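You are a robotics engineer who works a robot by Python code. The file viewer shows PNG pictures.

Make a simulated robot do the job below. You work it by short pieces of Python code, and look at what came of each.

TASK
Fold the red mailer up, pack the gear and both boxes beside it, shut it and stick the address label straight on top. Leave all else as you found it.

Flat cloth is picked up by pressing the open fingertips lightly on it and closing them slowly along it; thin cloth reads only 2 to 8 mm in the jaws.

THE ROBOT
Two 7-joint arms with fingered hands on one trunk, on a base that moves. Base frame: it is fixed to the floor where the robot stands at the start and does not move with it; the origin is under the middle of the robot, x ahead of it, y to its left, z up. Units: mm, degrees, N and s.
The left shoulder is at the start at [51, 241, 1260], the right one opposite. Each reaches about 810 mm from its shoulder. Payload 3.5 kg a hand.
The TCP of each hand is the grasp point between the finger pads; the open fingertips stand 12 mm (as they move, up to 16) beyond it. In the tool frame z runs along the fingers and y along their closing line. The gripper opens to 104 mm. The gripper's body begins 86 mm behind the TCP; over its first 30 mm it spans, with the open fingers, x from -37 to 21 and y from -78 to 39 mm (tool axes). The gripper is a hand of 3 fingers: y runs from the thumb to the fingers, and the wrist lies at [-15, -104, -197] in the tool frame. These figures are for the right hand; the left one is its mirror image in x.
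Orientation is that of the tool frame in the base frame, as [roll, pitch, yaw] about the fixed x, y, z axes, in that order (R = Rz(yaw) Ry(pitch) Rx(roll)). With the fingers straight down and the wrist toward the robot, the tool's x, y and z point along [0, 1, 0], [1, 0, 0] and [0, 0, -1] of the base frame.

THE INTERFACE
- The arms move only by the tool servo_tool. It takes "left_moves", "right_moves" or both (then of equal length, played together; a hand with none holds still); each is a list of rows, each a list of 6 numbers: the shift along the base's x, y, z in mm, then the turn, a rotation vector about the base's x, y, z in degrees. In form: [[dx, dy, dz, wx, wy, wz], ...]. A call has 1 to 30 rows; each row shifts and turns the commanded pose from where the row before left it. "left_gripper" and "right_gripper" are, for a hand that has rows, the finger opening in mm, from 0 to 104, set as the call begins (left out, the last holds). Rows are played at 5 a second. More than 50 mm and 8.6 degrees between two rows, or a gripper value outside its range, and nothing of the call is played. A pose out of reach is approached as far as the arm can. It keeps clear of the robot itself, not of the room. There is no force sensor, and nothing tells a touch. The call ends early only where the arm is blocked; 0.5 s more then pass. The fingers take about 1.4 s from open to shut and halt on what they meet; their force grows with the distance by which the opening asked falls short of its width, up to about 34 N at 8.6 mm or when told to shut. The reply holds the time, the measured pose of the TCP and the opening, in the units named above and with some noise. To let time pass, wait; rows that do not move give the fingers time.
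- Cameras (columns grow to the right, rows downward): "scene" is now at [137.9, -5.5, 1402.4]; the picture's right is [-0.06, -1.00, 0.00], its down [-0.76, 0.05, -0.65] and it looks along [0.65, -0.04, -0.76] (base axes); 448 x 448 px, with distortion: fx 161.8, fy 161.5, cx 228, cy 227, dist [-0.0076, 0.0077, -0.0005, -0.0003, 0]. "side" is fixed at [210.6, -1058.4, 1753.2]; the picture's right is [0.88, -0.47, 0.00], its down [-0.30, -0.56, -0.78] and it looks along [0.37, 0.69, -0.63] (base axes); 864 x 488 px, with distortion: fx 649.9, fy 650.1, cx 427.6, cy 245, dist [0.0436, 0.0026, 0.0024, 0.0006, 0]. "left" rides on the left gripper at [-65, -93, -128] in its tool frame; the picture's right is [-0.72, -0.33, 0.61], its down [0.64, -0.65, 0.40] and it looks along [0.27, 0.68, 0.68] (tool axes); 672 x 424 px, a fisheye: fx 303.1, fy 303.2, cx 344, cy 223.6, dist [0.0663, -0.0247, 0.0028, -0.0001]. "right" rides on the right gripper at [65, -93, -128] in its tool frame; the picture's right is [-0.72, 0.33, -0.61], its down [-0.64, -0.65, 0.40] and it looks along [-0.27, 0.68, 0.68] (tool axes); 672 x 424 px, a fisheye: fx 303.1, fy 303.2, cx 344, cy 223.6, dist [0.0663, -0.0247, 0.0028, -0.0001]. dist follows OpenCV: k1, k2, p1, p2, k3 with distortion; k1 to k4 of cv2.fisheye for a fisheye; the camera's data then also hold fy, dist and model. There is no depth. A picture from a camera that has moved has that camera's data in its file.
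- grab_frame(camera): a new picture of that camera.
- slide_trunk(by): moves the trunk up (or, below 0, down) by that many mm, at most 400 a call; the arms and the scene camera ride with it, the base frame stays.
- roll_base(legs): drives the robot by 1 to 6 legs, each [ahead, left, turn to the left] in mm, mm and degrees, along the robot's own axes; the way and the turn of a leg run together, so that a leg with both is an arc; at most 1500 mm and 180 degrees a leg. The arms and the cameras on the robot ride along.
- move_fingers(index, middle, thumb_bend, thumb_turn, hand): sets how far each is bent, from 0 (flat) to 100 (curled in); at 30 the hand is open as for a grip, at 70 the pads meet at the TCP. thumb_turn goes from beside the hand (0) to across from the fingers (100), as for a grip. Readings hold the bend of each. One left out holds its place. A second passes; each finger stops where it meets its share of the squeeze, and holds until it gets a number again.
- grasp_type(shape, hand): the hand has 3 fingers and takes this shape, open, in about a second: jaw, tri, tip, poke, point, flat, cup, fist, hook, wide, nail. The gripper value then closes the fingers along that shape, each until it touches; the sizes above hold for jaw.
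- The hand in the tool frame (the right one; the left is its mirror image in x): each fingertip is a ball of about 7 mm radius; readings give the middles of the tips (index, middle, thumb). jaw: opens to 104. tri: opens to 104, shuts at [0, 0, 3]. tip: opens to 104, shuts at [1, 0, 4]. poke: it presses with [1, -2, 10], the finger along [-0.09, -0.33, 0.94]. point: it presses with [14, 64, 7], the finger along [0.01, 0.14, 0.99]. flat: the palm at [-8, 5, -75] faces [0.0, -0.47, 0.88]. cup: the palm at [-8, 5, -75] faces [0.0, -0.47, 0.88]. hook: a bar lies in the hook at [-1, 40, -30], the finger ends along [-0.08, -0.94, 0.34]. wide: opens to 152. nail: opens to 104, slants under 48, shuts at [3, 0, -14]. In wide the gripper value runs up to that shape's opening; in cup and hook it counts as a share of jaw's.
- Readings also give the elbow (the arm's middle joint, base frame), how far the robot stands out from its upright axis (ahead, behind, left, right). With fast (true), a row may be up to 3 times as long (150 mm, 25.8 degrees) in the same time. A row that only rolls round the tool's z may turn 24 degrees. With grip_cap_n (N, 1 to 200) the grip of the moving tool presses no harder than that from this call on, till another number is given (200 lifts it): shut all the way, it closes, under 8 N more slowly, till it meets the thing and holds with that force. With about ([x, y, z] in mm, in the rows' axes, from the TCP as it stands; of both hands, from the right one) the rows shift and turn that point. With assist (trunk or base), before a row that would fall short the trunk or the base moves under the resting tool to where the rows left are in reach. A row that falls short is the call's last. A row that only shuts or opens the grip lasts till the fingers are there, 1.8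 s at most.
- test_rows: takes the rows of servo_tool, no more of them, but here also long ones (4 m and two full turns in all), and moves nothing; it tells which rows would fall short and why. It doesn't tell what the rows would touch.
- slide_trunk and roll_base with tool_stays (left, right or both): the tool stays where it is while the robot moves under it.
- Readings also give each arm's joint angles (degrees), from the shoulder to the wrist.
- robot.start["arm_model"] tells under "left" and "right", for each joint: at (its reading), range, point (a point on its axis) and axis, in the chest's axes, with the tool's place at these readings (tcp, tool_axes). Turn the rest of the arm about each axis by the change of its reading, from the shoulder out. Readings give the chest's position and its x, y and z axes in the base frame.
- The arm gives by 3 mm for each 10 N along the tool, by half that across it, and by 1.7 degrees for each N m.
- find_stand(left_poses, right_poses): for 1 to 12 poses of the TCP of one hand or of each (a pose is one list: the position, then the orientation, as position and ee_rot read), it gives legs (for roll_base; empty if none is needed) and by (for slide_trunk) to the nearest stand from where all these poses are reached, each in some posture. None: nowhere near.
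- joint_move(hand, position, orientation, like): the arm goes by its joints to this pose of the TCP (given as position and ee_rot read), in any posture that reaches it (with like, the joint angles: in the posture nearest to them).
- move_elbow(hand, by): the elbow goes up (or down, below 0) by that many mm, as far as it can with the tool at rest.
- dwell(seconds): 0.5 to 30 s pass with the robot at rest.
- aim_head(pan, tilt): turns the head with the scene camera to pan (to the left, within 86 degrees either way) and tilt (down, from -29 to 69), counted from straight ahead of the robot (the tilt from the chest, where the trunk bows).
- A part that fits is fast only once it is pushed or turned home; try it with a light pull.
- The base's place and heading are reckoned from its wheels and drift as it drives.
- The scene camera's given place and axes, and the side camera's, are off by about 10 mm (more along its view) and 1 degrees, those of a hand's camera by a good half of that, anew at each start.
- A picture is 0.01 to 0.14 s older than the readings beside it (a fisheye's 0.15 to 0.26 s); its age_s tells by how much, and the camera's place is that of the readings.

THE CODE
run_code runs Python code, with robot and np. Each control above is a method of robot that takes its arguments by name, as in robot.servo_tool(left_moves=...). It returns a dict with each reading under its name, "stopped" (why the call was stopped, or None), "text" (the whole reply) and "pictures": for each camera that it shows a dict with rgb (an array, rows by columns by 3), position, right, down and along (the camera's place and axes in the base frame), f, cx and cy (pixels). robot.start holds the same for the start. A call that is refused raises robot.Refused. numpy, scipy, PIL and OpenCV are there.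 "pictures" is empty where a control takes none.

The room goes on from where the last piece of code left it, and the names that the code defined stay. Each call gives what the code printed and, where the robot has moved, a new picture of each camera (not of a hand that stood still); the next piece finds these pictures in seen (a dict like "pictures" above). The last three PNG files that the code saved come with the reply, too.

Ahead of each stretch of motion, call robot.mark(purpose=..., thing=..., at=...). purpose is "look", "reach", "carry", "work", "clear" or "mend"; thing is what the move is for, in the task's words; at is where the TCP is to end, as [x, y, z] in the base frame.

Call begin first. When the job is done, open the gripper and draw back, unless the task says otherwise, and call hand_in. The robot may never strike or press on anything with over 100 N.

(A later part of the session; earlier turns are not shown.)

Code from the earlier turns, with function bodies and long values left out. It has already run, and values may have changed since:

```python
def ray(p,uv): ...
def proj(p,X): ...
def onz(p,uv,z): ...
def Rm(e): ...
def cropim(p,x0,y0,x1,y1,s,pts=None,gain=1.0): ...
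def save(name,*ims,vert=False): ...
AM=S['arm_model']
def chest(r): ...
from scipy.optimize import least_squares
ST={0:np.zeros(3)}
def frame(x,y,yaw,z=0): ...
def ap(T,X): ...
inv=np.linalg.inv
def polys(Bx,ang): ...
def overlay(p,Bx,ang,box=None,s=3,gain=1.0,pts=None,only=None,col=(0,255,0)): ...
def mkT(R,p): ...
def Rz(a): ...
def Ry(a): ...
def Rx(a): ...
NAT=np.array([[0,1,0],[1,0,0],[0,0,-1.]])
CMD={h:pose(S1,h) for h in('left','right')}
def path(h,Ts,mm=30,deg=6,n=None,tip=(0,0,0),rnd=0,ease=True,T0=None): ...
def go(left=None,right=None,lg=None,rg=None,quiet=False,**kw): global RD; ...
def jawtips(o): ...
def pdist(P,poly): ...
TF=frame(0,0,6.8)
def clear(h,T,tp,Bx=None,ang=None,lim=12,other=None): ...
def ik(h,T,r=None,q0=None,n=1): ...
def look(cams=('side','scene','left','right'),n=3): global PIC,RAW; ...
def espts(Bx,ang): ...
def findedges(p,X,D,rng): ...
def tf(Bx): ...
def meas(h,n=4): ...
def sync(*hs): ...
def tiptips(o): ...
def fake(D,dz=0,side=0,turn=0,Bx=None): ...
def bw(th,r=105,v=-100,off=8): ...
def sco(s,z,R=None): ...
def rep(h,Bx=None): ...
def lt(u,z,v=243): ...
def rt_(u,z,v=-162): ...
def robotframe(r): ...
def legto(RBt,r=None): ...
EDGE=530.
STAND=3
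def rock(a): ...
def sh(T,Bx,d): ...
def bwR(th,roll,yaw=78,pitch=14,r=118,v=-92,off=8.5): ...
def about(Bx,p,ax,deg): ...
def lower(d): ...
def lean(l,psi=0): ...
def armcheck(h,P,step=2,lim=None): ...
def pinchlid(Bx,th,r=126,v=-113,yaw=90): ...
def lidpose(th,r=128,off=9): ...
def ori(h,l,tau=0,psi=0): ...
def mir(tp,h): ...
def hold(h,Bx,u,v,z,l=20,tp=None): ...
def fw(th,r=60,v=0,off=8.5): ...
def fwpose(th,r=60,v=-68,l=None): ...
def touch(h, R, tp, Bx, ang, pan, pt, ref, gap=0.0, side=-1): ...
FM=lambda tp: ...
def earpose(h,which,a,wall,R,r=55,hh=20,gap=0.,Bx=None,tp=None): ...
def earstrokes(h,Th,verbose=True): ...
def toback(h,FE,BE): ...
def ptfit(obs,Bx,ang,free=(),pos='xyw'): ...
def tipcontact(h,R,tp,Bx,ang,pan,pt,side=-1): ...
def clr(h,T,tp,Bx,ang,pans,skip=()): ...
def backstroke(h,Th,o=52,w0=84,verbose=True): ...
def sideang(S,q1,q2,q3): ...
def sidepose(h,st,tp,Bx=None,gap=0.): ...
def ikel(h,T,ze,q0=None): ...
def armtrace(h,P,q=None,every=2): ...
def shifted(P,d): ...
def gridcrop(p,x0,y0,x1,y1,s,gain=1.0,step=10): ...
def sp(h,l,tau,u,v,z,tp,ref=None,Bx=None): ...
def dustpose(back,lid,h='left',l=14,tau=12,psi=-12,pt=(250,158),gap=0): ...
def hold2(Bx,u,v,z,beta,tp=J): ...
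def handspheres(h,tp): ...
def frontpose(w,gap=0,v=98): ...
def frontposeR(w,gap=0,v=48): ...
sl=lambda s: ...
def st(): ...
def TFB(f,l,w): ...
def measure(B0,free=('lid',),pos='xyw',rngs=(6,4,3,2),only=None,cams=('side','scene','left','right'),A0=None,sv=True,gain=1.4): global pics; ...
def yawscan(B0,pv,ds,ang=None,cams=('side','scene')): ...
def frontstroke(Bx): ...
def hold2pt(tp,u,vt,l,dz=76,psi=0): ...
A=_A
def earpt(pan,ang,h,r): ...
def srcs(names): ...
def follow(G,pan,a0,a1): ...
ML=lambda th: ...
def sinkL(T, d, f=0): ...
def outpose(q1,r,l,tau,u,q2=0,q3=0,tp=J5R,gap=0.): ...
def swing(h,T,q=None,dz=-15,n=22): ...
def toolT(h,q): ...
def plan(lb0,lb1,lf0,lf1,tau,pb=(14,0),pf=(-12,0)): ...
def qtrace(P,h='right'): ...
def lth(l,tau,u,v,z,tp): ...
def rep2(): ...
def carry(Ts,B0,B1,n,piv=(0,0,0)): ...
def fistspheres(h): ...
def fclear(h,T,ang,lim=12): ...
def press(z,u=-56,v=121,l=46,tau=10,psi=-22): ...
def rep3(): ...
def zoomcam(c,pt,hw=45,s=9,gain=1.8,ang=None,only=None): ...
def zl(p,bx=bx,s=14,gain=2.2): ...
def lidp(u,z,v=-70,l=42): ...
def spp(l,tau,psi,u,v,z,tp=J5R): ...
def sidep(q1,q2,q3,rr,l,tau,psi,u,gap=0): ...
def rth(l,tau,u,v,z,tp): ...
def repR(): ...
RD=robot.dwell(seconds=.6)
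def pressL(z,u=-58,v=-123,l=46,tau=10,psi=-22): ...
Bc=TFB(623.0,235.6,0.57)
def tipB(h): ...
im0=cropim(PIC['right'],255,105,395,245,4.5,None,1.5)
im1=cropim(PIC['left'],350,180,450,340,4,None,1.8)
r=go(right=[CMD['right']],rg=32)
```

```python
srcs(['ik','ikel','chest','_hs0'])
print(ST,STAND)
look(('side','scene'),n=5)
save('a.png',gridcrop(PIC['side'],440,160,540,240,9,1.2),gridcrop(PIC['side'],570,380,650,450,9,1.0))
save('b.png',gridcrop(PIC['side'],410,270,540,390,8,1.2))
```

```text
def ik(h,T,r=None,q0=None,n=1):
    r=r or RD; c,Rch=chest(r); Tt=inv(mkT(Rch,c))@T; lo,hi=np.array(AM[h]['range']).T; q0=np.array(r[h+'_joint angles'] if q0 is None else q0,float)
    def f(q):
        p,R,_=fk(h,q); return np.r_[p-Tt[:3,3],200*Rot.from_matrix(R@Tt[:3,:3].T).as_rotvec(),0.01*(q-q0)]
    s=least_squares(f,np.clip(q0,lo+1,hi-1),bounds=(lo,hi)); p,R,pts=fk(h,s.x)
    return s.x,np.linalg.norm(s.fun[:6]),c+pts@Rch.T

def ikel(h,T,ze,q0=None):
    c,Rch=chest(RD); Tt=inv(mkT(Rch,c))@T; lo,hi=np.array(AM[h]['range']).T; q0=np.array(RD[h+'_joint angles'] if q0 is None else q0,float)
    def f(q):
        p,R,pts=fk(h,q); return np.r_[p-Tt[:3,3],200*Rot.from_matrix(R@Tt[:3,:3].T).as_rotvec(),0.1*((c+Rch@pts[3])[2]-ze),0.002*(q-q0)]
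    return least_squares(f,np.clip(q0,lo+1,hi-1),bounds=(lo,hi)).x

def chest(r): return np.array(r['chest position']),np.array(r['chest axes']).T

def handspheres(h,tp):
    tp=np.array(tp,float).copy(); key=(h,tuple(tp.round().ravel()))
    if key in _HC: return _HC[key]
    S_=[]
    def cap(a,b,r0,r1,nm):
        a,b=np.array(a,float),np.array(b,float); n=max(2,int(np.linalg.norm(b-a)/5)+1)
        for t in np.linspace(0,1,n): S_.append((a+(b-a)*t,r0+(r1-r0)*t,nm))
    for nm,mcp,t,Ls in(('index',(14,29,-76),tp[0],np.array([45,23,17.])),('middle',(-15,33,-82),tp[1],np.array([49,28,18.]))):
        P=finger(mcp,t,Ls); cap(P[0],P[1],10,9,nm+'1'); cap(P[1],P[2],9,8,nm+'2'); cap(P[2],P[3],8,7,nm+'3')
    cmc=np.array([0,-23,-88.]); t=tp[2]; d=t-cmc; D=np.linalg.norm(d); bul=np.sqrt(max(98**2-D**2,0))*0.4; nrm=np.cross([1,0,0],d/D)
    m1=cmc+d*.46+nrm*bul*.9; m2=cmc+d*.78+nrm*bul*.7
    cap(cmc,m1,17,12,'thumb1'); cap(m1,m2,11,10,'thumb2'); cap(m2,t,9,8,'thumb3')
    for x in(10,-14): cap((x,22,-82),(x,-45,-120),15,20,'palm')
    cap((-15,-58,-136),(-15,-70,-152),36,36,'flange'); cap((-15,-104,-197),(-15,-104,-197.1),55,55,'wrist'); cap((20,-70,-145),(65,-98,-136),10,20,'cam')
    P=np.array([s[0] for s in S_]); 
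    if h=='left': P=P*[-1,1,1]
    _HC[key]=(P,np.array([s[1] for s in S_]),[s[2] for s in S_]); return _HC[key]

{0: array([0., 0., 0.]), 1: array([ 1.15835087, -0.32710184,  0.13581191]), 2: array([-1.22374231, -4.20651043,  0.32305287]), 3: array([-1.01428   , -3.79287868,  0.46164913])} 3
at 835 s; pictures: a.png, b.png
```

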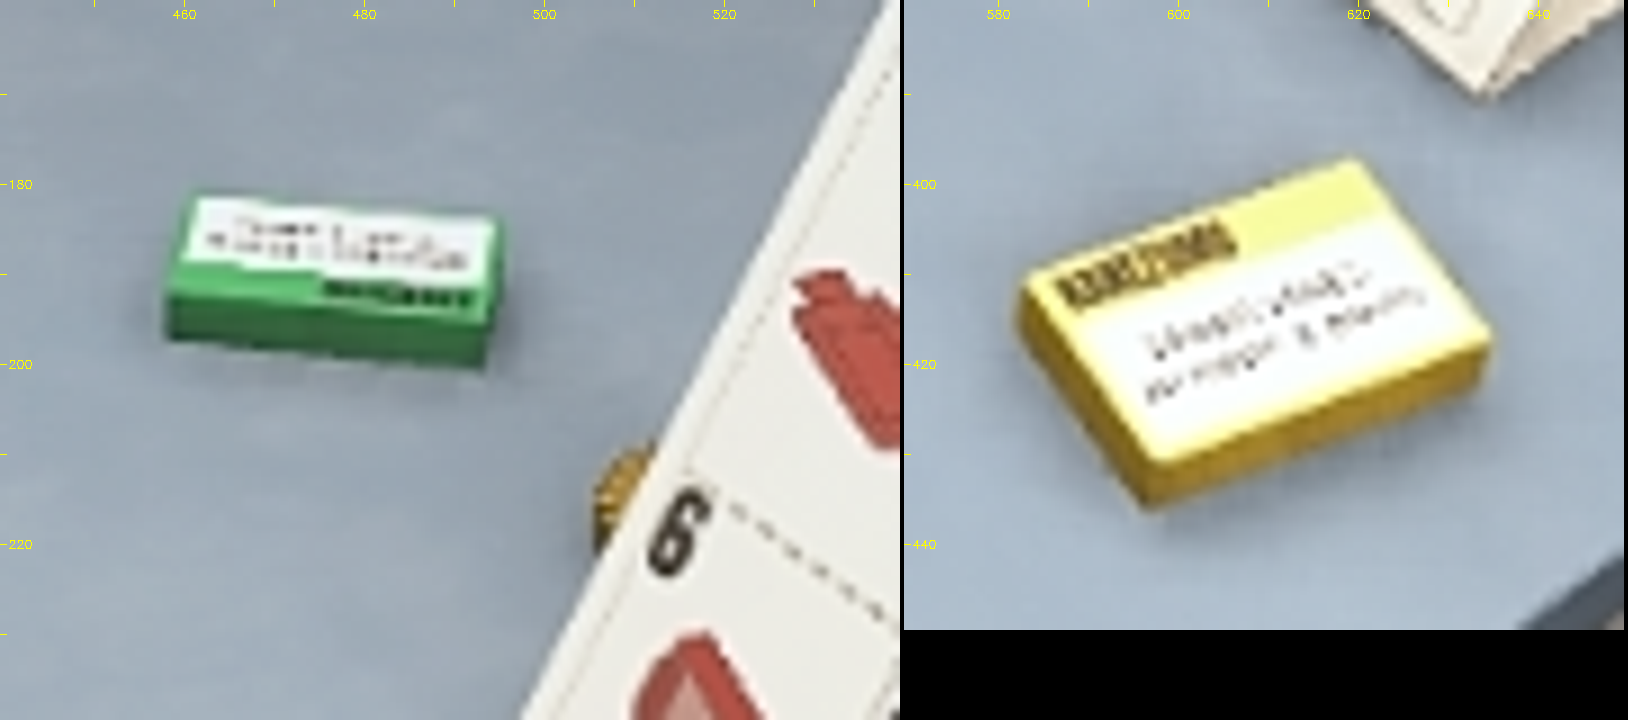

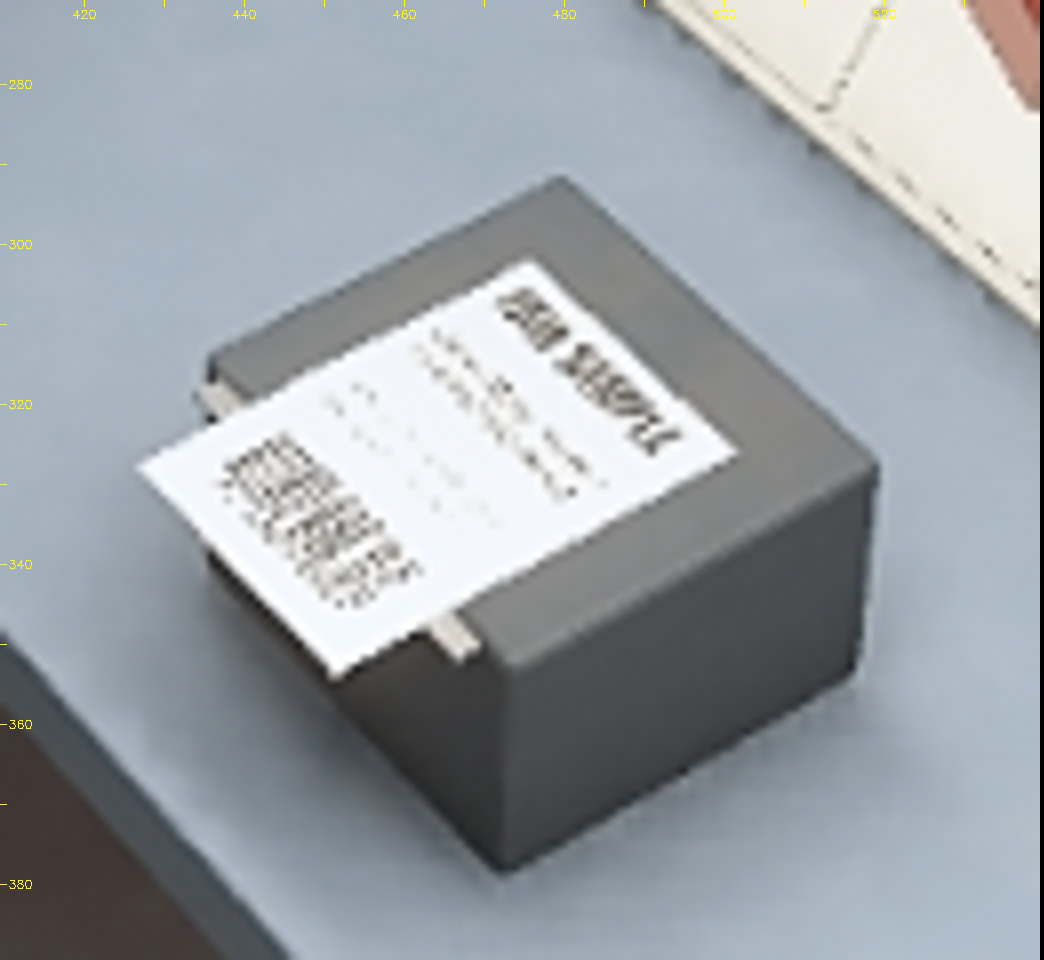

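```python
ZTAB=801.0
def cub(x):
    f,l,w,L,W,H=x; M=TF@frame(f,l,w,ZTAB)
    return ap(M,np.array([[a*L/2,b*W/2,c*H] for c in(1,0) for a,b in((-1,1),(1,1),(1,-1),(-1,-1))]))
def cubfit(obs,x0,fix=()):
    x0=np.array(x0,float); fr=[i for i in range(6) if i not in fix]
    def g(y):
        x=x0.copy(); x[fr]=y; return x
    def f(y):
        X=cub(g(y)); return np.concatenate([proj(p,X[i:i+1])[0]-uv for p,i,uv in obs])
    s=least_squares(f,x0[fr]); print(g(s.x).round(1),np.linalg.norm(s.fun.reshape(-1,2),axis=1).round(1)); return g(s.x)
S=PIC['side']
GR=cubfit([(S,0,(460.9,180.9)),(S,1,(495.6,183.6)),(S,2,(494.2,195.1)),(S,3,(457.8,191.7)),(S,7,(457.8,197.1)),(S,6,(493.5,200.8))],[950,-36,-40,80,48,20])
YE=cubfit([(S,0,(582.2,410.3)),(S,1,(619.8,396.7)),(S,2,(635.2,416.7)),(S,3,(597.7,431.5)),(S,7,(596.6,436.7)),(S,6,(633.8,421.9)),(S,4,(581.7,415.3))],[720,-690,0,75,48,15])
PR=cubfit([(S,0,(435.5,313.9)),(S,1,(479.5,291.3)),(S,2,(519.5,327.6)),(S,3,(473.3,353)),(S,7,(472.6,379)),(S,6,(516.8,353.9)),(S,4,(435.5,340))],[620,-430,0,110,110,70])
print(ap(inv(TF),onz(S,np.array([[486,264.],[634,390]]),ZTAB)).round())
save('a.png',gridcrop(S,470,120,740,400,3.5,1.0),gridcrop(PIC['scene'],250,110,448,230,5,1.0))
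```

```text
[952.8 -28.4 -45.3  89.8  49.9  16.9] [0.3 0.3 0.3 0.2 0.2 0.2]
[ 714.8 -687.3  -12.7   74.7   45.    14.2] [0.4 0.3 0.3 0.1 0.3 0.1 0.3]
[ 632.1 -428.7   -0.6  105.5  117.2   71.7] [0.2 0.2 0.1 0.3 0.3 0.2 0.2]
[[ 800. -253.  801.]
 [ 798. -672.  801.]]
at 835 s; pictures: a.png
```

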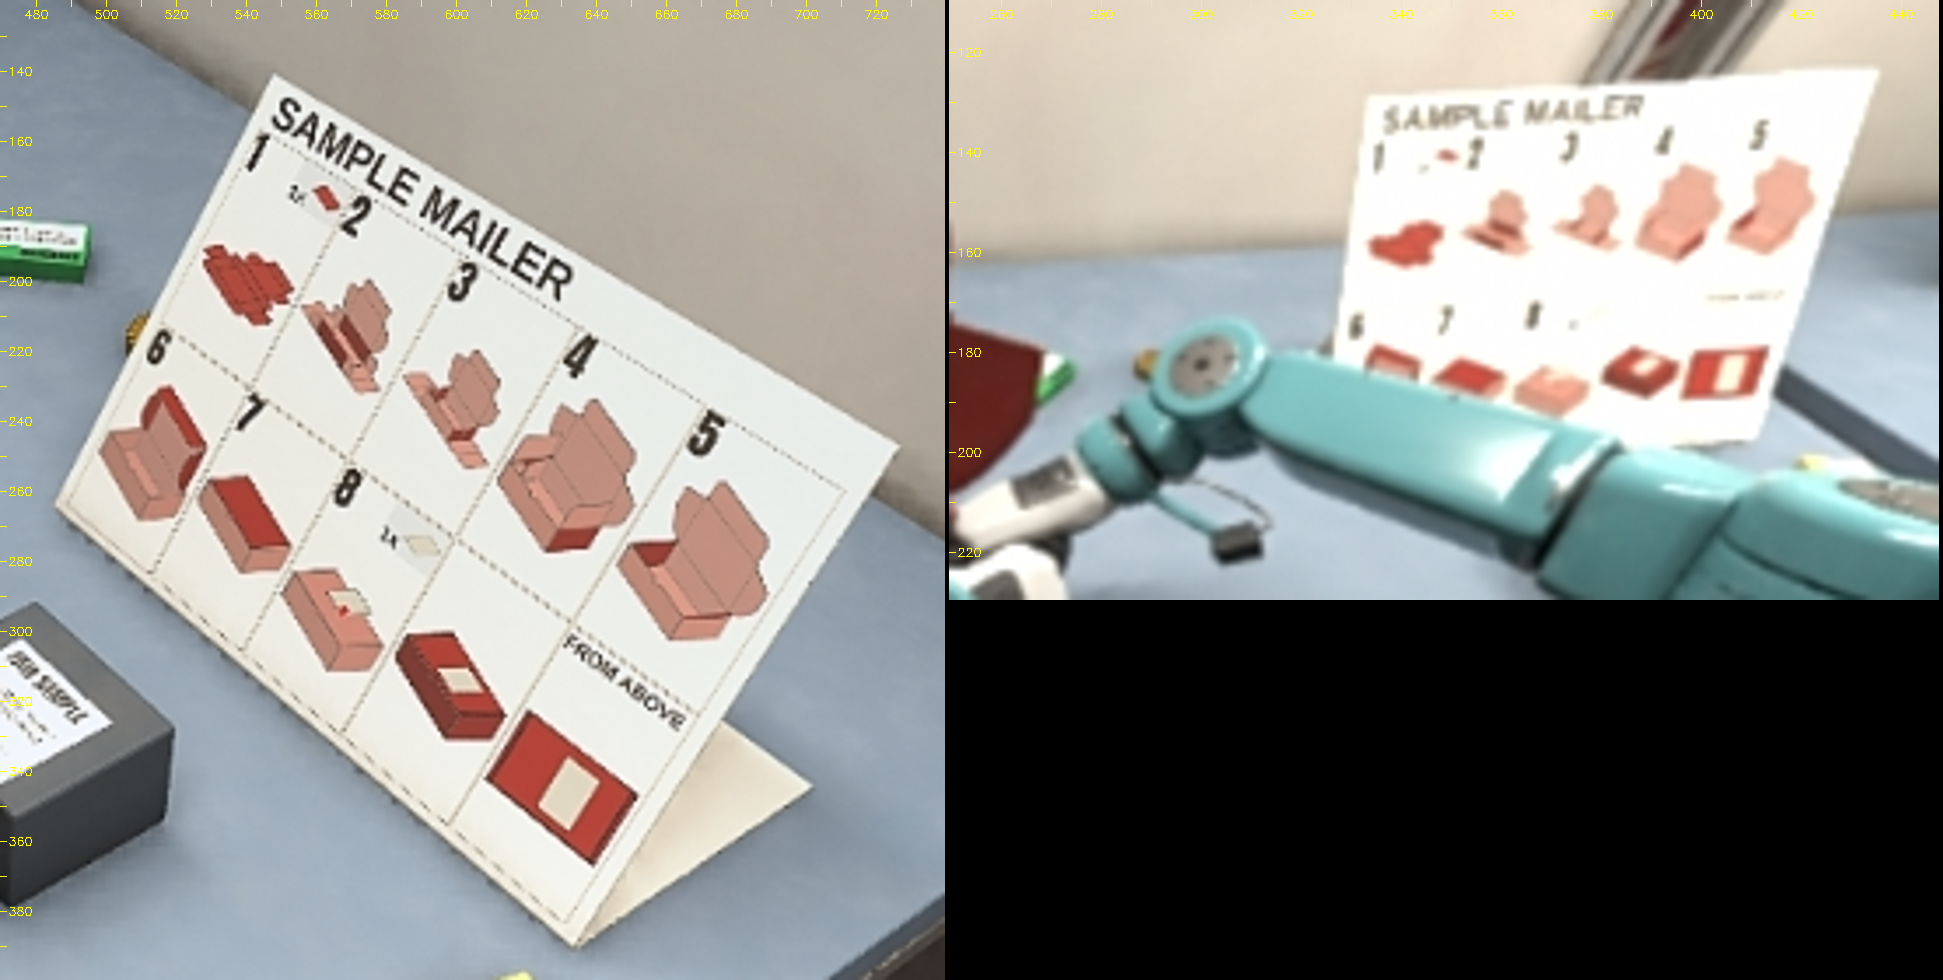

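```python
def onl(p,uv,l):
    d=ray(p,np.array([uv]))[0]; o=np.array(p['position']); n=TF[:3,1]; t=(l-o@n)/(d@n); return o+d*t
CARD=np.array([ap(TF,[800,-253,801.]),ap(TF,[798,-672,801.]),onl(S,(726.5,247),-672),onl(S,(548,141),-253)]); print(ap(inv(TF),CARD).round())
def standr(f,l,w=0,r=None):
    r=r or RD; M=TF@frame(f,l,w)@inv(robotframe(r)); c,Rch=chest(r); o=dict(r); o['chest position']=ap(M,c); o['chest axes']=(M[:3,:3]@Rch).T; o['robot x, y, heading']=list((TF@frame(f,l,w))[:2,3])+[0]; return o
def cubd(P,x):
    f,l,w,L,W,H=x; q=ap(inv(TF@frame(f,l,w,ZTAB+H/2)),P); d=np.abs(q)-np.array([L,W,H])/2; return np.linalg.norm(np.maximum(d,0),axis=1)+np.minimum(d.max(1),0)
def armsph(h,pts):
    P=[];R=[];N=[]
    for a,b,r0,r1,nm in((pts[1],pts[3],58,52,'upper'),(pts[3],pts[5],52,42,'fore')):
        for t in np.linspace(0,1,16): P.append(a+(b-a)*t); R.append(r0+(r1-r0)*t); N.append(nm)
    return np.array(P),np.array(R),N
def allsph(h,T,pts,o):
    P,r,nm=handspheres(h,jawtips(o)); P2,r2,n2=armsph(h,pts); return np.vstack([ap(T,P),P2]),np.r_[r,r2],list(nm)+n2
def envclear(h,T,pts,o,r=None,ang=None,Bx=None):
    P,rad,nm=allsph(h,T,pts,o); out={}; q=ap(inv(TF),P)
    def put(k,d): i=d.argmin(); out[k]=(round(float(d[i])),nm[i])
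    put('card',pdist(P,CARD)-rad); put('printer',cubd(P,PR)-rad); put('wall',812-q[:,1]-rad)
    dx=np.maximum(EDGE-q[:,0],0); put('table',np.hypot(dx,np.maximum(q[:,2]-ZTAB,0))-rad)
    best=None
    for n,poly in polys(Bc if Bx is None else Bx,A if ang is None else ang).items():
        d=pdist(P,poly)-rad-1; i=d.argmin()
        if best is None or d[i]<best[0]: best=(round(float(d[i])),nm[i],n)
    out['box']=best
    return out
def trace(h,P,o,r=None,q=None,every=0,ang=None,Bx=None):
    r=r or RD; q=r[h+'_joint angles'] if q is None else q; worst={}; lo,hi=np.array(AM[h]['range']).T; Q=[]; emax=0
    for i,T in enumerate(P):
        q,e,pts=ik(h,T,r=r,q0=q); c=envclear(h,T,pts,o,r,ang,Bx); Q.append(q); emax=max(emax,e)
        for k,v in c.items():
            if k not in worst or v[0]<worst[k][0]: worst[k]=v+(i,)
        if every and (i%every==0 or i==len(P)-1): print(i,'elb',ap(inv(TF),pts[3]).round(),'wr',ap(inv(TF),pts[5]).round(),'q',q.round(),round(e,1),c['box'],c['card'])
    Q=np.array(Q); print(h,len(P),'ikerr',round(emax,1),'margin',np.minimum(Q-lo,hi-Q).min(0).round(),'|q6|min',np.abs(Q[:,5]).min().round(),'maxstep',(np.abs(np.diff(Q,axis=0)).max().round() if len(Q)>1 else 0),'q',q.round(),{k:v for k,v in worst.items() if v[0]<80})
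    return q
def down(yaw,lean=0,tau=0):  # right hand, closing line (thumb->fingers) at yaw in the table frame
    return TF[:3,:3]@Rz(yaw-90)@Ry(-lean)@Rx(tau)@Rz(90)@NAT
def TP(f,l,z,R): return mkT(R,ap(TF,[f,l,z]))
GE=np.array([970,-175.])
for st in[(285,60),(285,100),(270,30),(300,80)]:
    r=standr(*st); print(st); q0=RD['right_joint angles']
    for nm,T in[('gear',TP(*GE,813,down(10))),('green',TP(*GR[:2],813,down(44.7))),('yellow',TP(*YE[:2],812,down(77.3))),('yellow2',TP(*YE[:2],812,down(-102.7))),('pgear',TP(670,228,815,down(90))),('pgreen',TP(613,286,815,down(90))),('pyel',TP(605,182,815,down(90)))]:
        q,e,pts=ik('right',T,r=r,q0=[60,30,-60,70,60,-50,-30]); c=envclear('right',T,pts,62,r)
        print('  ',nm,round(e,1),q.round(),'reach',np.linalg.norm(pts[5]-pts[1]).round(),'elb',ap(inv(TF),pts[3]).round(),c['box'],c['card'],c['printer'])
```

```text
[[ 800. -253.  801.]
 [ 798. -672.  801.]
 [ 949. -672. 1059.]
 [ 950. -253. 1060.]]
(285, 60)
   gear 0.0 [ 63.  27. -51.  61.  44. -55.  15.] reach 529.0 elb [ 604. -294. 1021.] (218, 'cam', 'dustR') (9, 'wrist') (115, 'upper')
   green 0.0 [ 69.  13. -57.  50.  64. -54. -21.] reach 550.0 elb [ 633. -224. 1033.] (146, 'cam', 'dustR') (89, 'wrist') (165, 'upper')
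   yellow 92.5 [  64.   61.  -20.   11.   74.  -88. -135.] reach 583.0 elb [ 509. -436. 1102.] (387, 'upper', 'outR') (57, 'middle3') (146, 'index1')
   yellow2 0.0 [ 56.  63. -48.  41.  38. -72.  86.] reach 563.0 elb [ 494. -435. 1075.] (387, 'upper', 'outR') (53, 'cam') (115, 'wrist')
   pgear 0.0 [ 59.  -1. -74.  86.  57. -64. -14.] reach 465.0 elb [ 602. -142.  981.] (-29, 'wrist', 'lid') (233, 'upper') (200, 'upper')
   pgreen 0.0 [ 55. -11. -77.  84.  47. -66.  -6.] reach 471.0 elb [581. -91. 973.] (1, 'middle3', 'floor') (268, 'upper') (243, 'upper')
   pyel 0.0 [ 52.   8. -75. 107.  49. -69.  -4.] reach 392.0 elb [ 579. -193.  953.] (1, 'middle3', 'floor') (222, 'upper') (142, 'upper')
(285, 100)
   gear 0.0 [ 64.  31. -50.  59.  49. -53.  10.] reach 533.0 elb [ 598. -272. 1027.] (218, 'cam', 'dustR') (9, 'wrist') (131, 'upper')
   green 0.0 [ 68.  18. -55.  52.  67. -55. -25.] reach 547.0 elb [ 627. -209. 1032.] (146, 'cam', 'dustR') (89, 'wrist') (175, 'upper')
   yellow 115.7 [  63.   62.  -18.   11.   72.  -84. -137.] reach 583.0 elb [ 503. -400. 1104.] (363, 'upper', 'outR') (57, 'middle3') (146, 'index1')
   yellow2 7.0 [ 71.  54. -63.  11.  46. -57.  73.] reach 583.0 elb [ 548. -365. 1086.] (360, 'upper', 'dustR') (53, 'cam') (114, 'fore')
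   pgear 0.0 [ 58.   6. -73.  93.  58. -65. -14.] reach 440.0 elb [ 601. -141.  977.] (-29, 'wrist', 'lid') (232, 'upper') (199, 'upper')
   pgreen 0.0 [ 54.  -4. -76.  93.  48. -67.  -5.] reach 441.0 elb [584. -90. 963.] (1, 'middle3', 'floor') (262, 'upper') (241, 'upper')
   pyel 0.0 [ 51.  16. -74. 113.  51. -69.  -6.] reach 367.0 elb [ 573. -192.  954.] (1, 'middle3', 'floor') (228, 'upper') (143, 'upper')
(270, 30)
   gear 0.0 [ 66.  21. -53.  54.  42. -54.  16.] reach 542.0 elb [ 604. -296. 1028.] (218, 'cam', 'dustR') (9, 'wrist') (120, 'upper')
   green 0.0 [ 73.   5. -56.  37.  65. -51. -25.] reach 569.0 elb [ 630. -210. 1049.] (146, 'cam', 'dustR') (89, 'wrist') (186, 'upper')
   yellow 80.5 [  66.   59.  -28.   11.   81.  -88. -133.] reach 583.0 elb [ 504. -459. 1101.] (413, 'upper', 'outR') (57, 'middle3') (146, 'index1')
   yellow2 0.0 [ 53.  62. -45.  49.  36. -77.  91.] reach 552.0 elb [ 476. -464. 1069.] (413, 'upper', 'outR') (53, 'cam') (115, 'wrist')
   pgear 0.0 [ 61.  -8. -73.  75.  58. -63. -18.] reach 495.0 elb [ 588. -138.  992.] (-29, 'wrist', 'lid') (250, 'upper') (209, 'upper')
   pgreen 0.0 [ 57. -17. -77.  73.  50. -63. -10.] reach 502.0 elb [565. -90. 988.] (1, 'middle3', 'floor') (287, 'upper') (249, 'upper')
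   pyel 0.0 [ 54.   3. -75.  99.  50. -68.  -6.] reach 421.0 elb [ 571. -193.  961.] (1, 'middle3', 'floor') (232, 'upper') (145, 'upper')
(300, 80)
   gear 0.0 [ 61.  31. -49.  67.  44. -56.  16.] reach 516.0 elb [ 604. -295. 1016.] (218, 'cam', 'dustR') (9, 'wrist') (110, 'upper')
   green 0.0 [ 66.  19. -56.  59.  64. -55. -18.] reach 534.0 elb [ 637. -233. 1025.] (146, 'cam', 'dustR') (89, 'wrist') (153, 'upper')
   yellow 99.5 [  63.   63.  -23.   11.   78.  -87. -137.] reach 583.0 elb [ 516. -420. 1103.] (369, 'upper', 'outR') (57, 'middle3') (146, 'index1')
   yellow2 0.0 [ 57.  63. -49.  37.  40. -68.  83.] reach 568.0 elb [ 508. -417. 1078.] (369, 'upper', 'outR') (53, 'cam') (115, 'wrist')
   pgear 0.0 [ 57.   3. -74.  93.  55. -66. -12.] reach 442.0 elb [ 612. -144.  973.] (-29, 'wrist', 'lid') (220, 'upper') (195, 'upper')
   pgreen 0.0 [ 53.  -7. -77.  91.  45. -68.  -3.] reach 447.0 elb [593. -91. 962.] (1, 'middle3', 'floor') (254, 'upper') (240, 'upper')
   pyel 0.0 [ 50.  12. -75. 113.  47. -71.  -3.] reach 369.0 elb [ 585. -193.  948.] (1, 'middle3', 'floor') (214, 'upper') (140, 'upper')
at 835 s; pictures: none, as the robot has not moved
```

```python
R1=sh(CMD['right'],Bc,(0,11,4)); R2=sh(CMD['right'],Bc,(0,12,30))
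L1=sh(CMD['left'],Bc,(-6,10,30))
print(clear('right',R1,jawtips(32),Bc,dict(A,topR=86,inR=94)),clear('right',R2,jawtips(32),Bc,dict(A,topR=86,inR=94)))
robot.mark(purpose='clear',thing='red mailer',at=[float(x) for x in R2[:3,3]])
PR_=path('right',[R1,R2],mm=14,rnd=4); PL_=path('left',[L1],n=len(PR_))
r=go(left=PL_,right=PR_)
print(tipB('right'))
look(('right','left','scene'),n=4)
A.update(topR=86,inR=94)
save('b.png',overlay(PIC['right'],Bc,A,box=(200,60,480,340),s=3.2,gain=1.3,only=['topR']),overlay(PIC['left'],Bc,A,box=(320,140,560,380),s=3.7,gain=1.7,only=['inR']))
```

```text
{'outR': (11, 'thumb3'), 'inR': (11, 'index3')} {'outR': (10, 'thumb3'), 'inR': (12, 'index3')}
t 835.9 stopped None base [48.6, 226.6, 5.5] chest [109.6, 236.0, 1171.8]
  left [565.7, 203.5, 928.4] [170.2, -45.8, 28.9] open 0.3 fist bend [100.0, 100.0, 86.0, 85.0] q [53.2, 8.5, -66.5, 111.2, 3.3, -72.6, -7.3] elb [322.0, 516.5, 962.6]
  right [613.7, 185.2, 858.2] [169.3, -3.1, -173.2] open 33.1 jaw bend [57.0, 58.0, 56.0, 100.0] q [79.4, 29.8, -81.5, 63.7, 122.0, -62.3, -71.8] elb [423.0, -101.8, 1079.8]
  err left [-0.1 -0.2  1.7] [ 0.   0.2 -0.3]
  err right [ 1.4 -2.  -1.3] [-0.3  0.   0.3]
[[   1.3 -101.3   56.3]
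 [  18.7 -101.2   54.7]
 [   6.1 -146.6   48.2]]
at 836 s; pictures: scene, right, left, side, b.png
```

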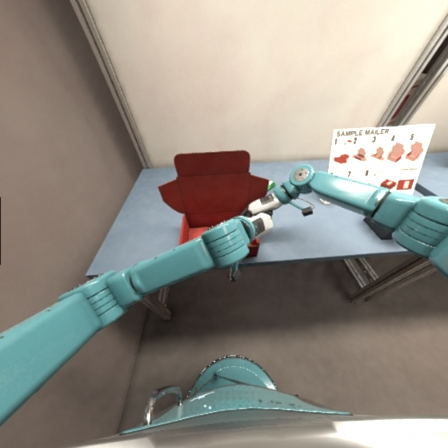

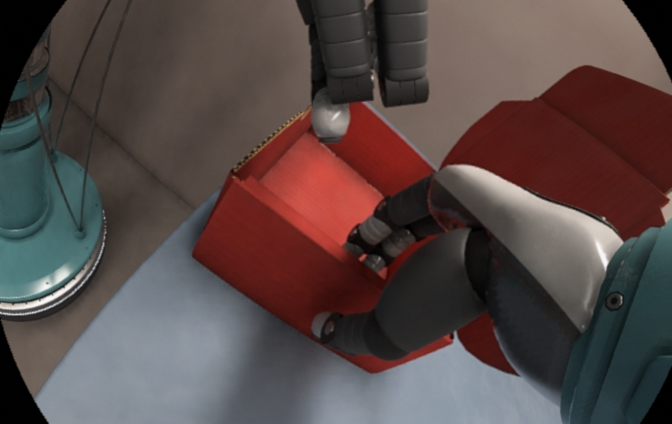

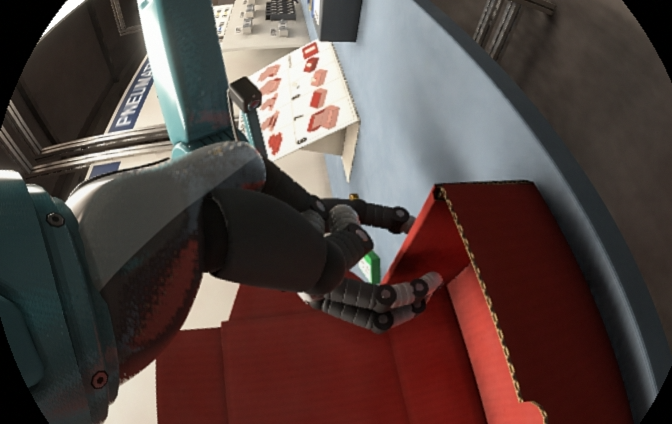

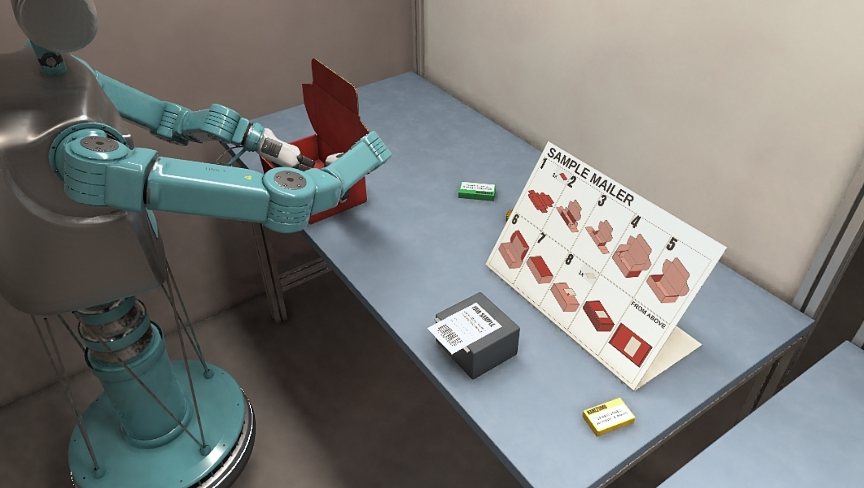

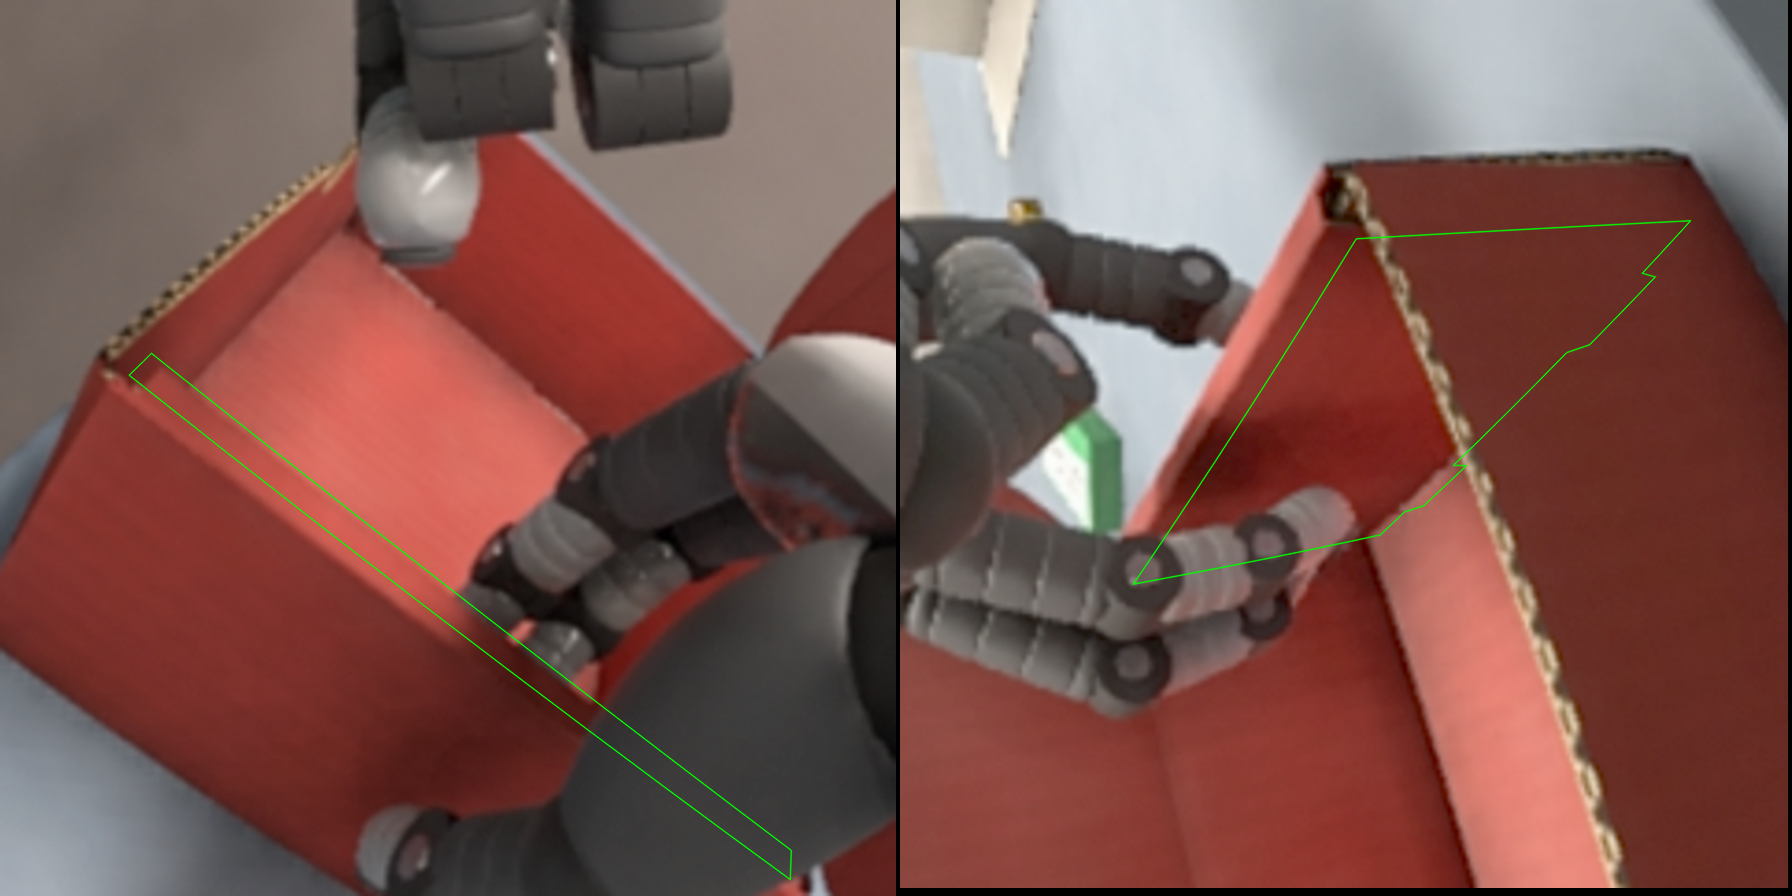

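```python
def bpose(u,v,z,yaw,lean=0,tau=0): return Bc@mkT(TF[:3,:3].T@down(yaw,lean,tau),(u,v,z))
for st in[(265,40,10),(275,30,10),(280,40,5),(270,20,15)]:
    r=standr(*st); print(st)
    for nm,T in[('gear',TP(*GE,813,down(-20))),('green',TP(*GR[:2],813,down(44.7))),('yellow',TP(*YE[:2],812,down(-12.7,-8))),('yellowup',TP(YE[0]-20,YE[1]+20,930,down(-12.7,-8))),('pgear',bpose(0,-12,12,10)),('pgreen',bpose(0,54,12,90)),('pyel',bpose(-2,-72,12,0,-8))]:
        q,e,pts=ik('right',T,r=r,q0=[60,30,-60,70,60,-50,-30]); c=envclear('right',T,pts,85 if 'yel' in nm else 62,r)
        print('  ',nm,round(e,1),q.round(),'reach',np.linalg.norm(pts[5]-pts[1]).round(),'elb',ap(inv(TF),pts[3]).round(),'wr',ap(inv(TF),pts[5]).round(),c['box'],c['card'],c['printer'])
```

```text
(265, 40, 10)
   gear 0.0 [ 56.  31. -42.  71.  20. -73.  55.] reach 507.0 elb [ 618. -281. 1002.] wr [ 867. -154. 1010.] (205, 'wrist', 'dustR') (50, 'flange') (105, 'upper')
   green 0.0 [ 65.  26. -54.  60.  63. -54. -13.] reach 532.0 elb [ 645. -248. 1027.] wr [ 889. -113. 1010.] (146, 'cam', 'dustR') (89, 'wrist') (145, 'upper')
   yellow 6.8 [ 30.  71.  -7.  11. 109. -59. -61.] reach 583.0 elb [ 498. -448. 1084.] wr [ 601. -696. 1006.] (377, 'upper', 'dustR') (33, 'index3') (138, 'cam')
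   yellowup 0.0 [ 11.  62.  63.  53.  53. -88. -38.] reach 546.0 elb [ 452. -450. 1050.] wr [ 584. -686. 1123.] (377, 'upper', 'dustR') (103, 'index3') (166, 'fore')
   pgear 0.0 [  35.  -11.  -69.   98.  -15. -104.   64.] reach 423.0 elb [505. -71. 912.] wr [ 523.  190. 1012.] (1, 'middle3', 'floor') (312, 'upper') (255, 'upper')
   pgreen 0.0 [ 57.  -4. -72.  84.  48. -65.  -4.] reach 470.0 elb [602. -90. 976.] wr [ 639.  185. 1012.] (1, 'middle3', 'floor') (254, 'upper') (245, 'upper')
   pyel 0.0 [  22.   -4.  -62.  114.  -23. -103.   65.] reach 364.0 elb [ 459. -122.  880.] wr [ 518.  120. 1008.] (-1, 'middle3', 'floor') (322, 'upper') (224, 'upper')
(275, 30, 10)
   gear 0.0 [ 54.  31. -41.  74.  18. -75.  56.] reach 498.0 elb [ 623. -291.  995.] wr [ 867. -154. 1010.] (205, 'wrist', 'dustR') (50, 'flange') (94, 'upper')
   green 0.0 [ 64.  27. -54.  64.  61. -54. -10.] reach 523.0 elb [ 652. -261. 1023.] wr [ 889. -113. 1010.] (146, 'cam', 'dustR') (87, 'fore') (134, 'upper')
   yellow 0.0 [ 12.  71.   8.  22. 109. -58. -56.] reach 580.0 elb [ 478. -466. 1077.] wr [ 604. -706. 1005.] (376, 'upper', 'dustR') (33, 'index3') (138, 'cam')
   yellowup 0.0 [ 10.  58.  67.  59.  51. -91. -37.] reach 533.0 elb [ 456. -454. 1033.] wr [ 584. -686. 1123.] (376, 'upper', 'dustR') (103, 'index3') (151, 'upper')
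   pgear 0.0 [  35.  -13.  -70.   97.  -15. -104.   66.] reach 429.0 elb [511. -72. 914.] wr [ 523.  190. 1012.] (1, 'middle3', 'floor') (307, 'upper') (250, 'upper')
   pgreen 0.0 [ 57.  -6. -73.  83.  46. -65.  -3.] reach 473.0 elb [608. -90. 975.] wr [ 639.  185. 1012.] (1, 'middle3', 'floor') (250, 'upper') (243, 'upper')
   pyel 0.0 [  22.   -5.  -63.  113.  -25. -104.   67.] reach 369.0 elb [ 466. -124.  881.] wr [ 518.  120. 1008.] (-1, 'middle3', 'floor') (315, 'upper') (218, 'upper')
(280, 40, 5)
   gear 0.0 [ 58.  25. -45.  69.  18. -73.  54.] reach 511.0 elb [ 617. -280. 1001.] wr [ 867. -154. 1010.] (205, 'wrist', 'dustR') (50, 'flange') (105, 'upper')
   green 0.0 [ 67.  20. -56.  57.  62. -54. -14.] reach 537.0 elb [ 643. -245. 1027.] wr [ 889. -113. 1010.] (146, 'cam', 'dustR') (89, 'wrist') (146, 'upper')
   yellow 2.0 [ 43.  68. -16.  11. 104. -60. -60.] reach 583.0 elb [ 497. -456. 1084.] wr [ 603. -703. 1006.] (386, 'upper', 'dustR') (33, 'index3') (138, 'cam')
   yellowup 0.0 [ 14.  62.  51.  56.  59. -86. -34.] reach 538.0 elb [ 435. -461. 1047.] wr [ 584. -686. 1123.] (386, 'upper', 'dustR') (103, 'index3') (169, 'thumb3')
   pgear 0.0 [  34.  -15.  -73.   95.  -15. -103.   64.] reach 433.0 elb [501. -72. 916.] wr [ 523.  190. 1012.] (1, 'middle3', 'floor') (316, 'upper') (254, 'upper')
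   pgreen 0.0 [ 57. -10. -75.  81.  48. -64.  -6.] reach 480.0 elb [595. -89. 978.] wr [ 639.  185. 1012.] (1, 'middle3', 'floor') (261, 'upper') (245, 'upper')
   pyel 0.0 [  22.   -7.  -66.  112.  -24. -102.   65.] reach 374.0 elb [ 455. -122.  882.] wr [ 518.  120. 1008.] (-1, 'middle3', 'floor') (326, 'upper') (225, 'upper')
(270, 20, 15)
   gear 0.0 [ 50.  37. -37.  79.  19. -77.  58.] reach 485.0 elb [ 629. -301.  993.] wr [ 867. -154. 1010.] (205, 'wrist', 'dustR') (50, 'flange') (87, 'upper')
   green 0.0 [ 61.  33. -53.  69.  60. -54.  -6.] reach 510.0 elb [ 660. -273. 1021.] wr [ 889. -113. 1010.] (146, 'cam', 'dustR') (83, 'fore') (125, 'upper')
   yellow 0.0 [ -8.  66.  43.  28.  93. -61. -53.] reach 577.0 elb [ 474. -465. 1064.] wr [ 604. -706. 1005.] (365, 'upper', 'dustR') (33, 'index3') (138, 'cam')
   yellowup 0.0 [  4.  57.  80.  61.  47. -94. -39.] reach 529.0 elb [ 471. -448. 1027.] wr [ 584. -686. 1123.] (365, 'upper', 'dustR') (103, 'index3') (136, 'upper')
   pgear 0.0 [  35.  -11.  -68.   98.  -16. -106.   67.] reach 424.0 elb [521. -72. 912.] wr [ 523.  190. 1012.] (1, 'middle3', 'floor') (299, 'upper') (247, 'upper')
   pgreen 0.0 [ 56.  -2. -71.  86.  45. -65.  -0.] reach 465.0 elb [619. -91. 972.] wr [ 639.  185. 1012.] (1, 'middle3', 'floor') (240, 'upper') (241, 'upper')
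   pyel 0.0 [  22.   -3.  -61.  114.  -25. -105.   68.] reach 363.0 elb [ 476. -125.  880.] wr [ 518.  120. 1008.] (-1, 'middle3', 'floor') (305, 'upper') (212, 'upper')
at 836 s; pictures: none, as the robot has not moved
```

```python
STP=(275,30,10); RBn=TF@frame(*STP); RB0=robotframe(RD); print(tf(RB0))
r=standr(*STP)
for nm,T in[('yellow',TP(*YE[:2],812,down(-12.7,8))),('pgear',bpose(30,-35,13,65)),('pgreen',bpose(0,54,13,90)),('pyel',bpose(-32,-38,13,90,8))]:
    q,e,pts=ik('right',T,r=r,q0=[60,30,-60,70,60,-50,-30]); c=envclear('right',T,pts,85 if 'yel' in nm else 62,r)
    print('  ',nm,round(e,1),q.round(),'reach',np.linalg.norm(pts[5]-pts[1]).round(),'elb',ap(inv(TF),pts[3]).round(),c['card'],c['printer'],clear('right',T,jawtips(85 if 'yel' in nm else 62),Bc,A,lim=25))
# travelling poses, defined at the new stand
RRn=TP(740,-70,965,down(55,10)); RR0=RB0@inv(RBn)@RRn
LLn=mkT(TF[:3,:3]@ori('left',40,0,-45),ap(TF,[520,440,975])); LL0=RB0@inv(RBn)@LLn
print(tf(RR0),tf(LL0))
R3=sh(CMD['right'],Bc,(-4,0,62))
PRa=path('right',[R3,RR0],mm=32,deg=6,rnd=30); L2=sh(CMD['left'],Bc,(-30,90,35)); PLa=path('left',[L2,LL0],mm=40,deg=6,rnd=40)
n=max(len(PRa),len(PLa)); PRa=path('right',[R3,RR0],mm=32,deg=6,rnd=30,n=n); PLa=path('left',[L2,LL0],mm=40,deg=6,rnd=40,n=n)
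qR=trace('right',PRa,32,every=3); qL=trace('left',PLa,10,every=3)
for t in np.linspace(0,1,6):
    a=np.array([tf(RB0)[0][0],tf(RB0)[0][1],tf(RB0)[1][2]]); s=a+(np.array(STP)-a)*t; rr=standr(*s); M=TF@frame(*s)@inv(RB0)
    for h,T,q in(('right',RR0,qR),('left',LL0,qL)):
        q2,e,pts=ik(h,M@T,r=rr,q0=q); print(round(t,1),h,envclear(h,M@T,pts,50))
```

```text
(array([ 75.1, 219.3,   0. ]), array([ 0.  ,  0.  , -1.43]))
   yellow 0.0 [ -5.  56.  46.  57.  61. -57. -36.] reach 537.0 elb [ 423. -449. 1015.] (33, 'index3') (97, 'cam') {'table': (-1, 'index3')}
   pgear 0.0 [ 45.   7. -65. 105.  26. -76.  19.] reach 399.0 elb [ 584. -165.  932.] (215, 'upper') (161, 'upper') {'table': (4, 'middle3'), 'floor': (2, 'middle3'), 'back': (6, 'middle1'), 'lid': (10, 'middle1')}
   pgreen 0.0 [ 57.  -6. -73.  83.  46. -65.  -3.] reach 472.0 elb [608. -90. 976.] (250, 'upper') (243, 'upper') {'table': (4, 'middle3'), 'floor': (2, 'middle3'), 'lid': (17, 'wrist'), 'tuck': (20, 'wrist'), 'efL': (11, 'index1'), 'ebL': (4, 'middle1'), 'outL': (8, 'middle1'), 'topL': (9, 'middle1'), 'inL': (1, 'middle1')}
   pyel 0.0 [ 47.   9. -73. 113.  32. -74.   3.] reach 370.0 elb [ 590. -176.  936.] (209, 'upper') (152, 'upper') {'table': (4, 'index3'), 'floor': (2, 'index3'), 'front': (18, 'index1'), 'efR': (23, 'thumb2'), 'inR': (19, 'thumb2')}
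(array([511.,  29., 965.]), array([-180.  ,   10.  ,  133.57])) (array([396.5, 572.5, 975. ]), array([180.  , -40.  ,  33.57]))
0 elb [ 408. -157. 1087.] wr [ 653.  -27. 1046.] q [ 81.  31. -81.  66. 122. -62. -69.] 0.0 (10, 'thumb3', 'outR') (283, 'wrist')
3 elb [ 388. -201. 1121.] wr [ 612.  -34. 1106.] q [ 87.  41. -84.  85. 116. -56. -51.] 0.0 (42, 'middle3', 'topR') (330, 'wrist')
6 elb [ 354. -242. 1144.] wr [ 547.  -40. 1127.] q [ 92.  51. -89. 105. 100. -47. -25.] 0.0 (54, 'index3', 'outR') (384, 'wrist')
9 elb [ 325. -267. 1157.] wr [ 486.  -38. 1145.] q [ 95.  59. -91. 121.  79. -49.   4.] 0.0 (70, 'index3', 'outR') (410, 'thumb3')
12 elb [ 304. -281. 1163.] wr [ 431.  -31. 1160.] q [ 97.  63. -90. 134.  64. -59.  27.] 0.0 (93, 'index3', 'outR') (417, 'middle3')
13 elb [ 302. -282. 1164.] wr [ 422.  -29. 1162.] q [ 97.  64. -90. 136.  62. -61.  31.] 0.0 (98, 'index3', 'outR') (417, 'middle3')
right 14 ikerr 0.0 margin [ 73.  54.  56.   8.  42.  52. 103.] |q6|min 46.0 maxstep 10.0 q [ 97.  64. -90. 136.  62. -61.  31.] {'table': (58, 'thumb3', 0), 'box': (10, 'thumb3', 'outR', 0)}
0 elb [379. 492. 959.] wr [ 419.  237. 1068.] q [ 53.  12. -66. 116.   4. -74.  -7.] 0.0 (51, 'index3', 'inR') (457, 'middle2')
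3 elb [358. 578. 969.] wr [ 381.  331. 1098.] q [ 50.  28. -59. 138.  11. -81.  -7.] 0.0 (73, 'index3', 'front') (564, 'middle1')
6 elb [ 346.  677. 1061.] wr [ 386.  407. 1122.] q [ 65.  52. -66. 144.  31. -75.   6.] 41.1 (86, 'index3', 'front') (668, 'middle1')
9 elb [ 187.  763. 1166.] wr [ 374.  558. 1132.] q [ 87.  92. -88. 144.  62. -36. -16.] 71.0 (142, 'index3', 'outL') (772, 'middle1')
12 elb [  62.  723. 1285.] wr [ 286.  657. 1130.] q [  54.  127.  -75.  144.  147.   -8. -109.] 56.4 (231, 'index2', 'outL') (878, 'middle1')
13 elb [  49.  712. 1295.] wr [ 272.  666. 1131.] q [  55.  130.  -78.  144.  164.   -9. -127.] 51.0 (246, 'index1', 'outL') (895, 'middle1')
left 14 ikerr 71.0 margin [78. 17. 52.  0.  0. 32. 45.] |q6|min 8.0 maxstep 56.0 q [  55.  130.  -78.  144.  164.   -9. -127.] {'wall': (-3, 'upper', 9), 'box': (51, 'index3', 'inR', 0)}
0.0 right {'card': (417, 'middle3'), 'printer': (359, 'fore'), 'wall': (732, 'index1'), 'table': (153, 'index3'), 'box': (93, 'index3', 'outR')}
0.0 left {'card': (882, 'middle1'), 'printer': (907, 'index1'), 'wall': (48, 'upper'), 'table': (198, 'index3'), 'box': (231, 'index2', 'outL')}
0.2 right {'card': (375, 'middle3'), 'printer': (316, 'fore'), 'wall': (752, 'index1'), 'table': (153, 'index3'), 'box': (104, 'index3', 'outR')}
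0.2 left {'card': (849, 'middle1'), 'printer': (876, 'upper'), 'wall': (87, 'upper'), 'table': (184, 'index3'), 'box': (199, 'index2', 'outL')}
0.4 right {'card': (335, 'middle3'), 'printer': (281, 'fore'), 'wall': (771, 'index1'), 'table': (153, 'index3'), 'box': (66, 'middle1', 'dustR')}
0.4 left {'card': (815, 'index1'), 'printer': (834, 'upper'), 'wall': (127, 'upper'), 'table': (173, 'index3'), 'box': (169, 'index2', 'outL')}
0.6 right {'card': (293, 'thumb3'), 'printer': (255, 'fore'), 'wall': (790, 'index1'), 'table': (153, 'index3'), 'box': (47, 'middle1', 'dustR')}
0.6 left {'card': (781, 'index1'), 'printer': (792, 'upper'), 'wall': (168, 'upper'), 'table': (165, 'index3'), 'box': (141, 'index2', 'outL')}
0.8 right {'card': (250, 'thumb3'), 'printer': (242, 'fore'), 'wall': (809, 'index1'), 'table': (153, 'index3'), 'box': (52, 'index1', 'dustR')}
0.8 left {'card': (747, 'index1'), 'printer': (750, 'upper'), 'wall': (209, 'upper'), 'table': (161, 'index3'), 'box': (117, 'index2', 'outL')}
1.0 right {'card': (208, 'thumb3'), 'printer': (239, 'upper'), 'wall': (828, 'index1'), 'table': (153, 'index3'), 'box': (80, 'index1', 'dustR')}
1.0 left {'card': (712, 'index1'), 'printer': (708, 'upper'), 'wall': (252, 'upper'), 'table': (160, 'index3'), 'box': (99, 'index3', 'outL')}
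at 836 s; pictures: none, as the robot has not moved
```

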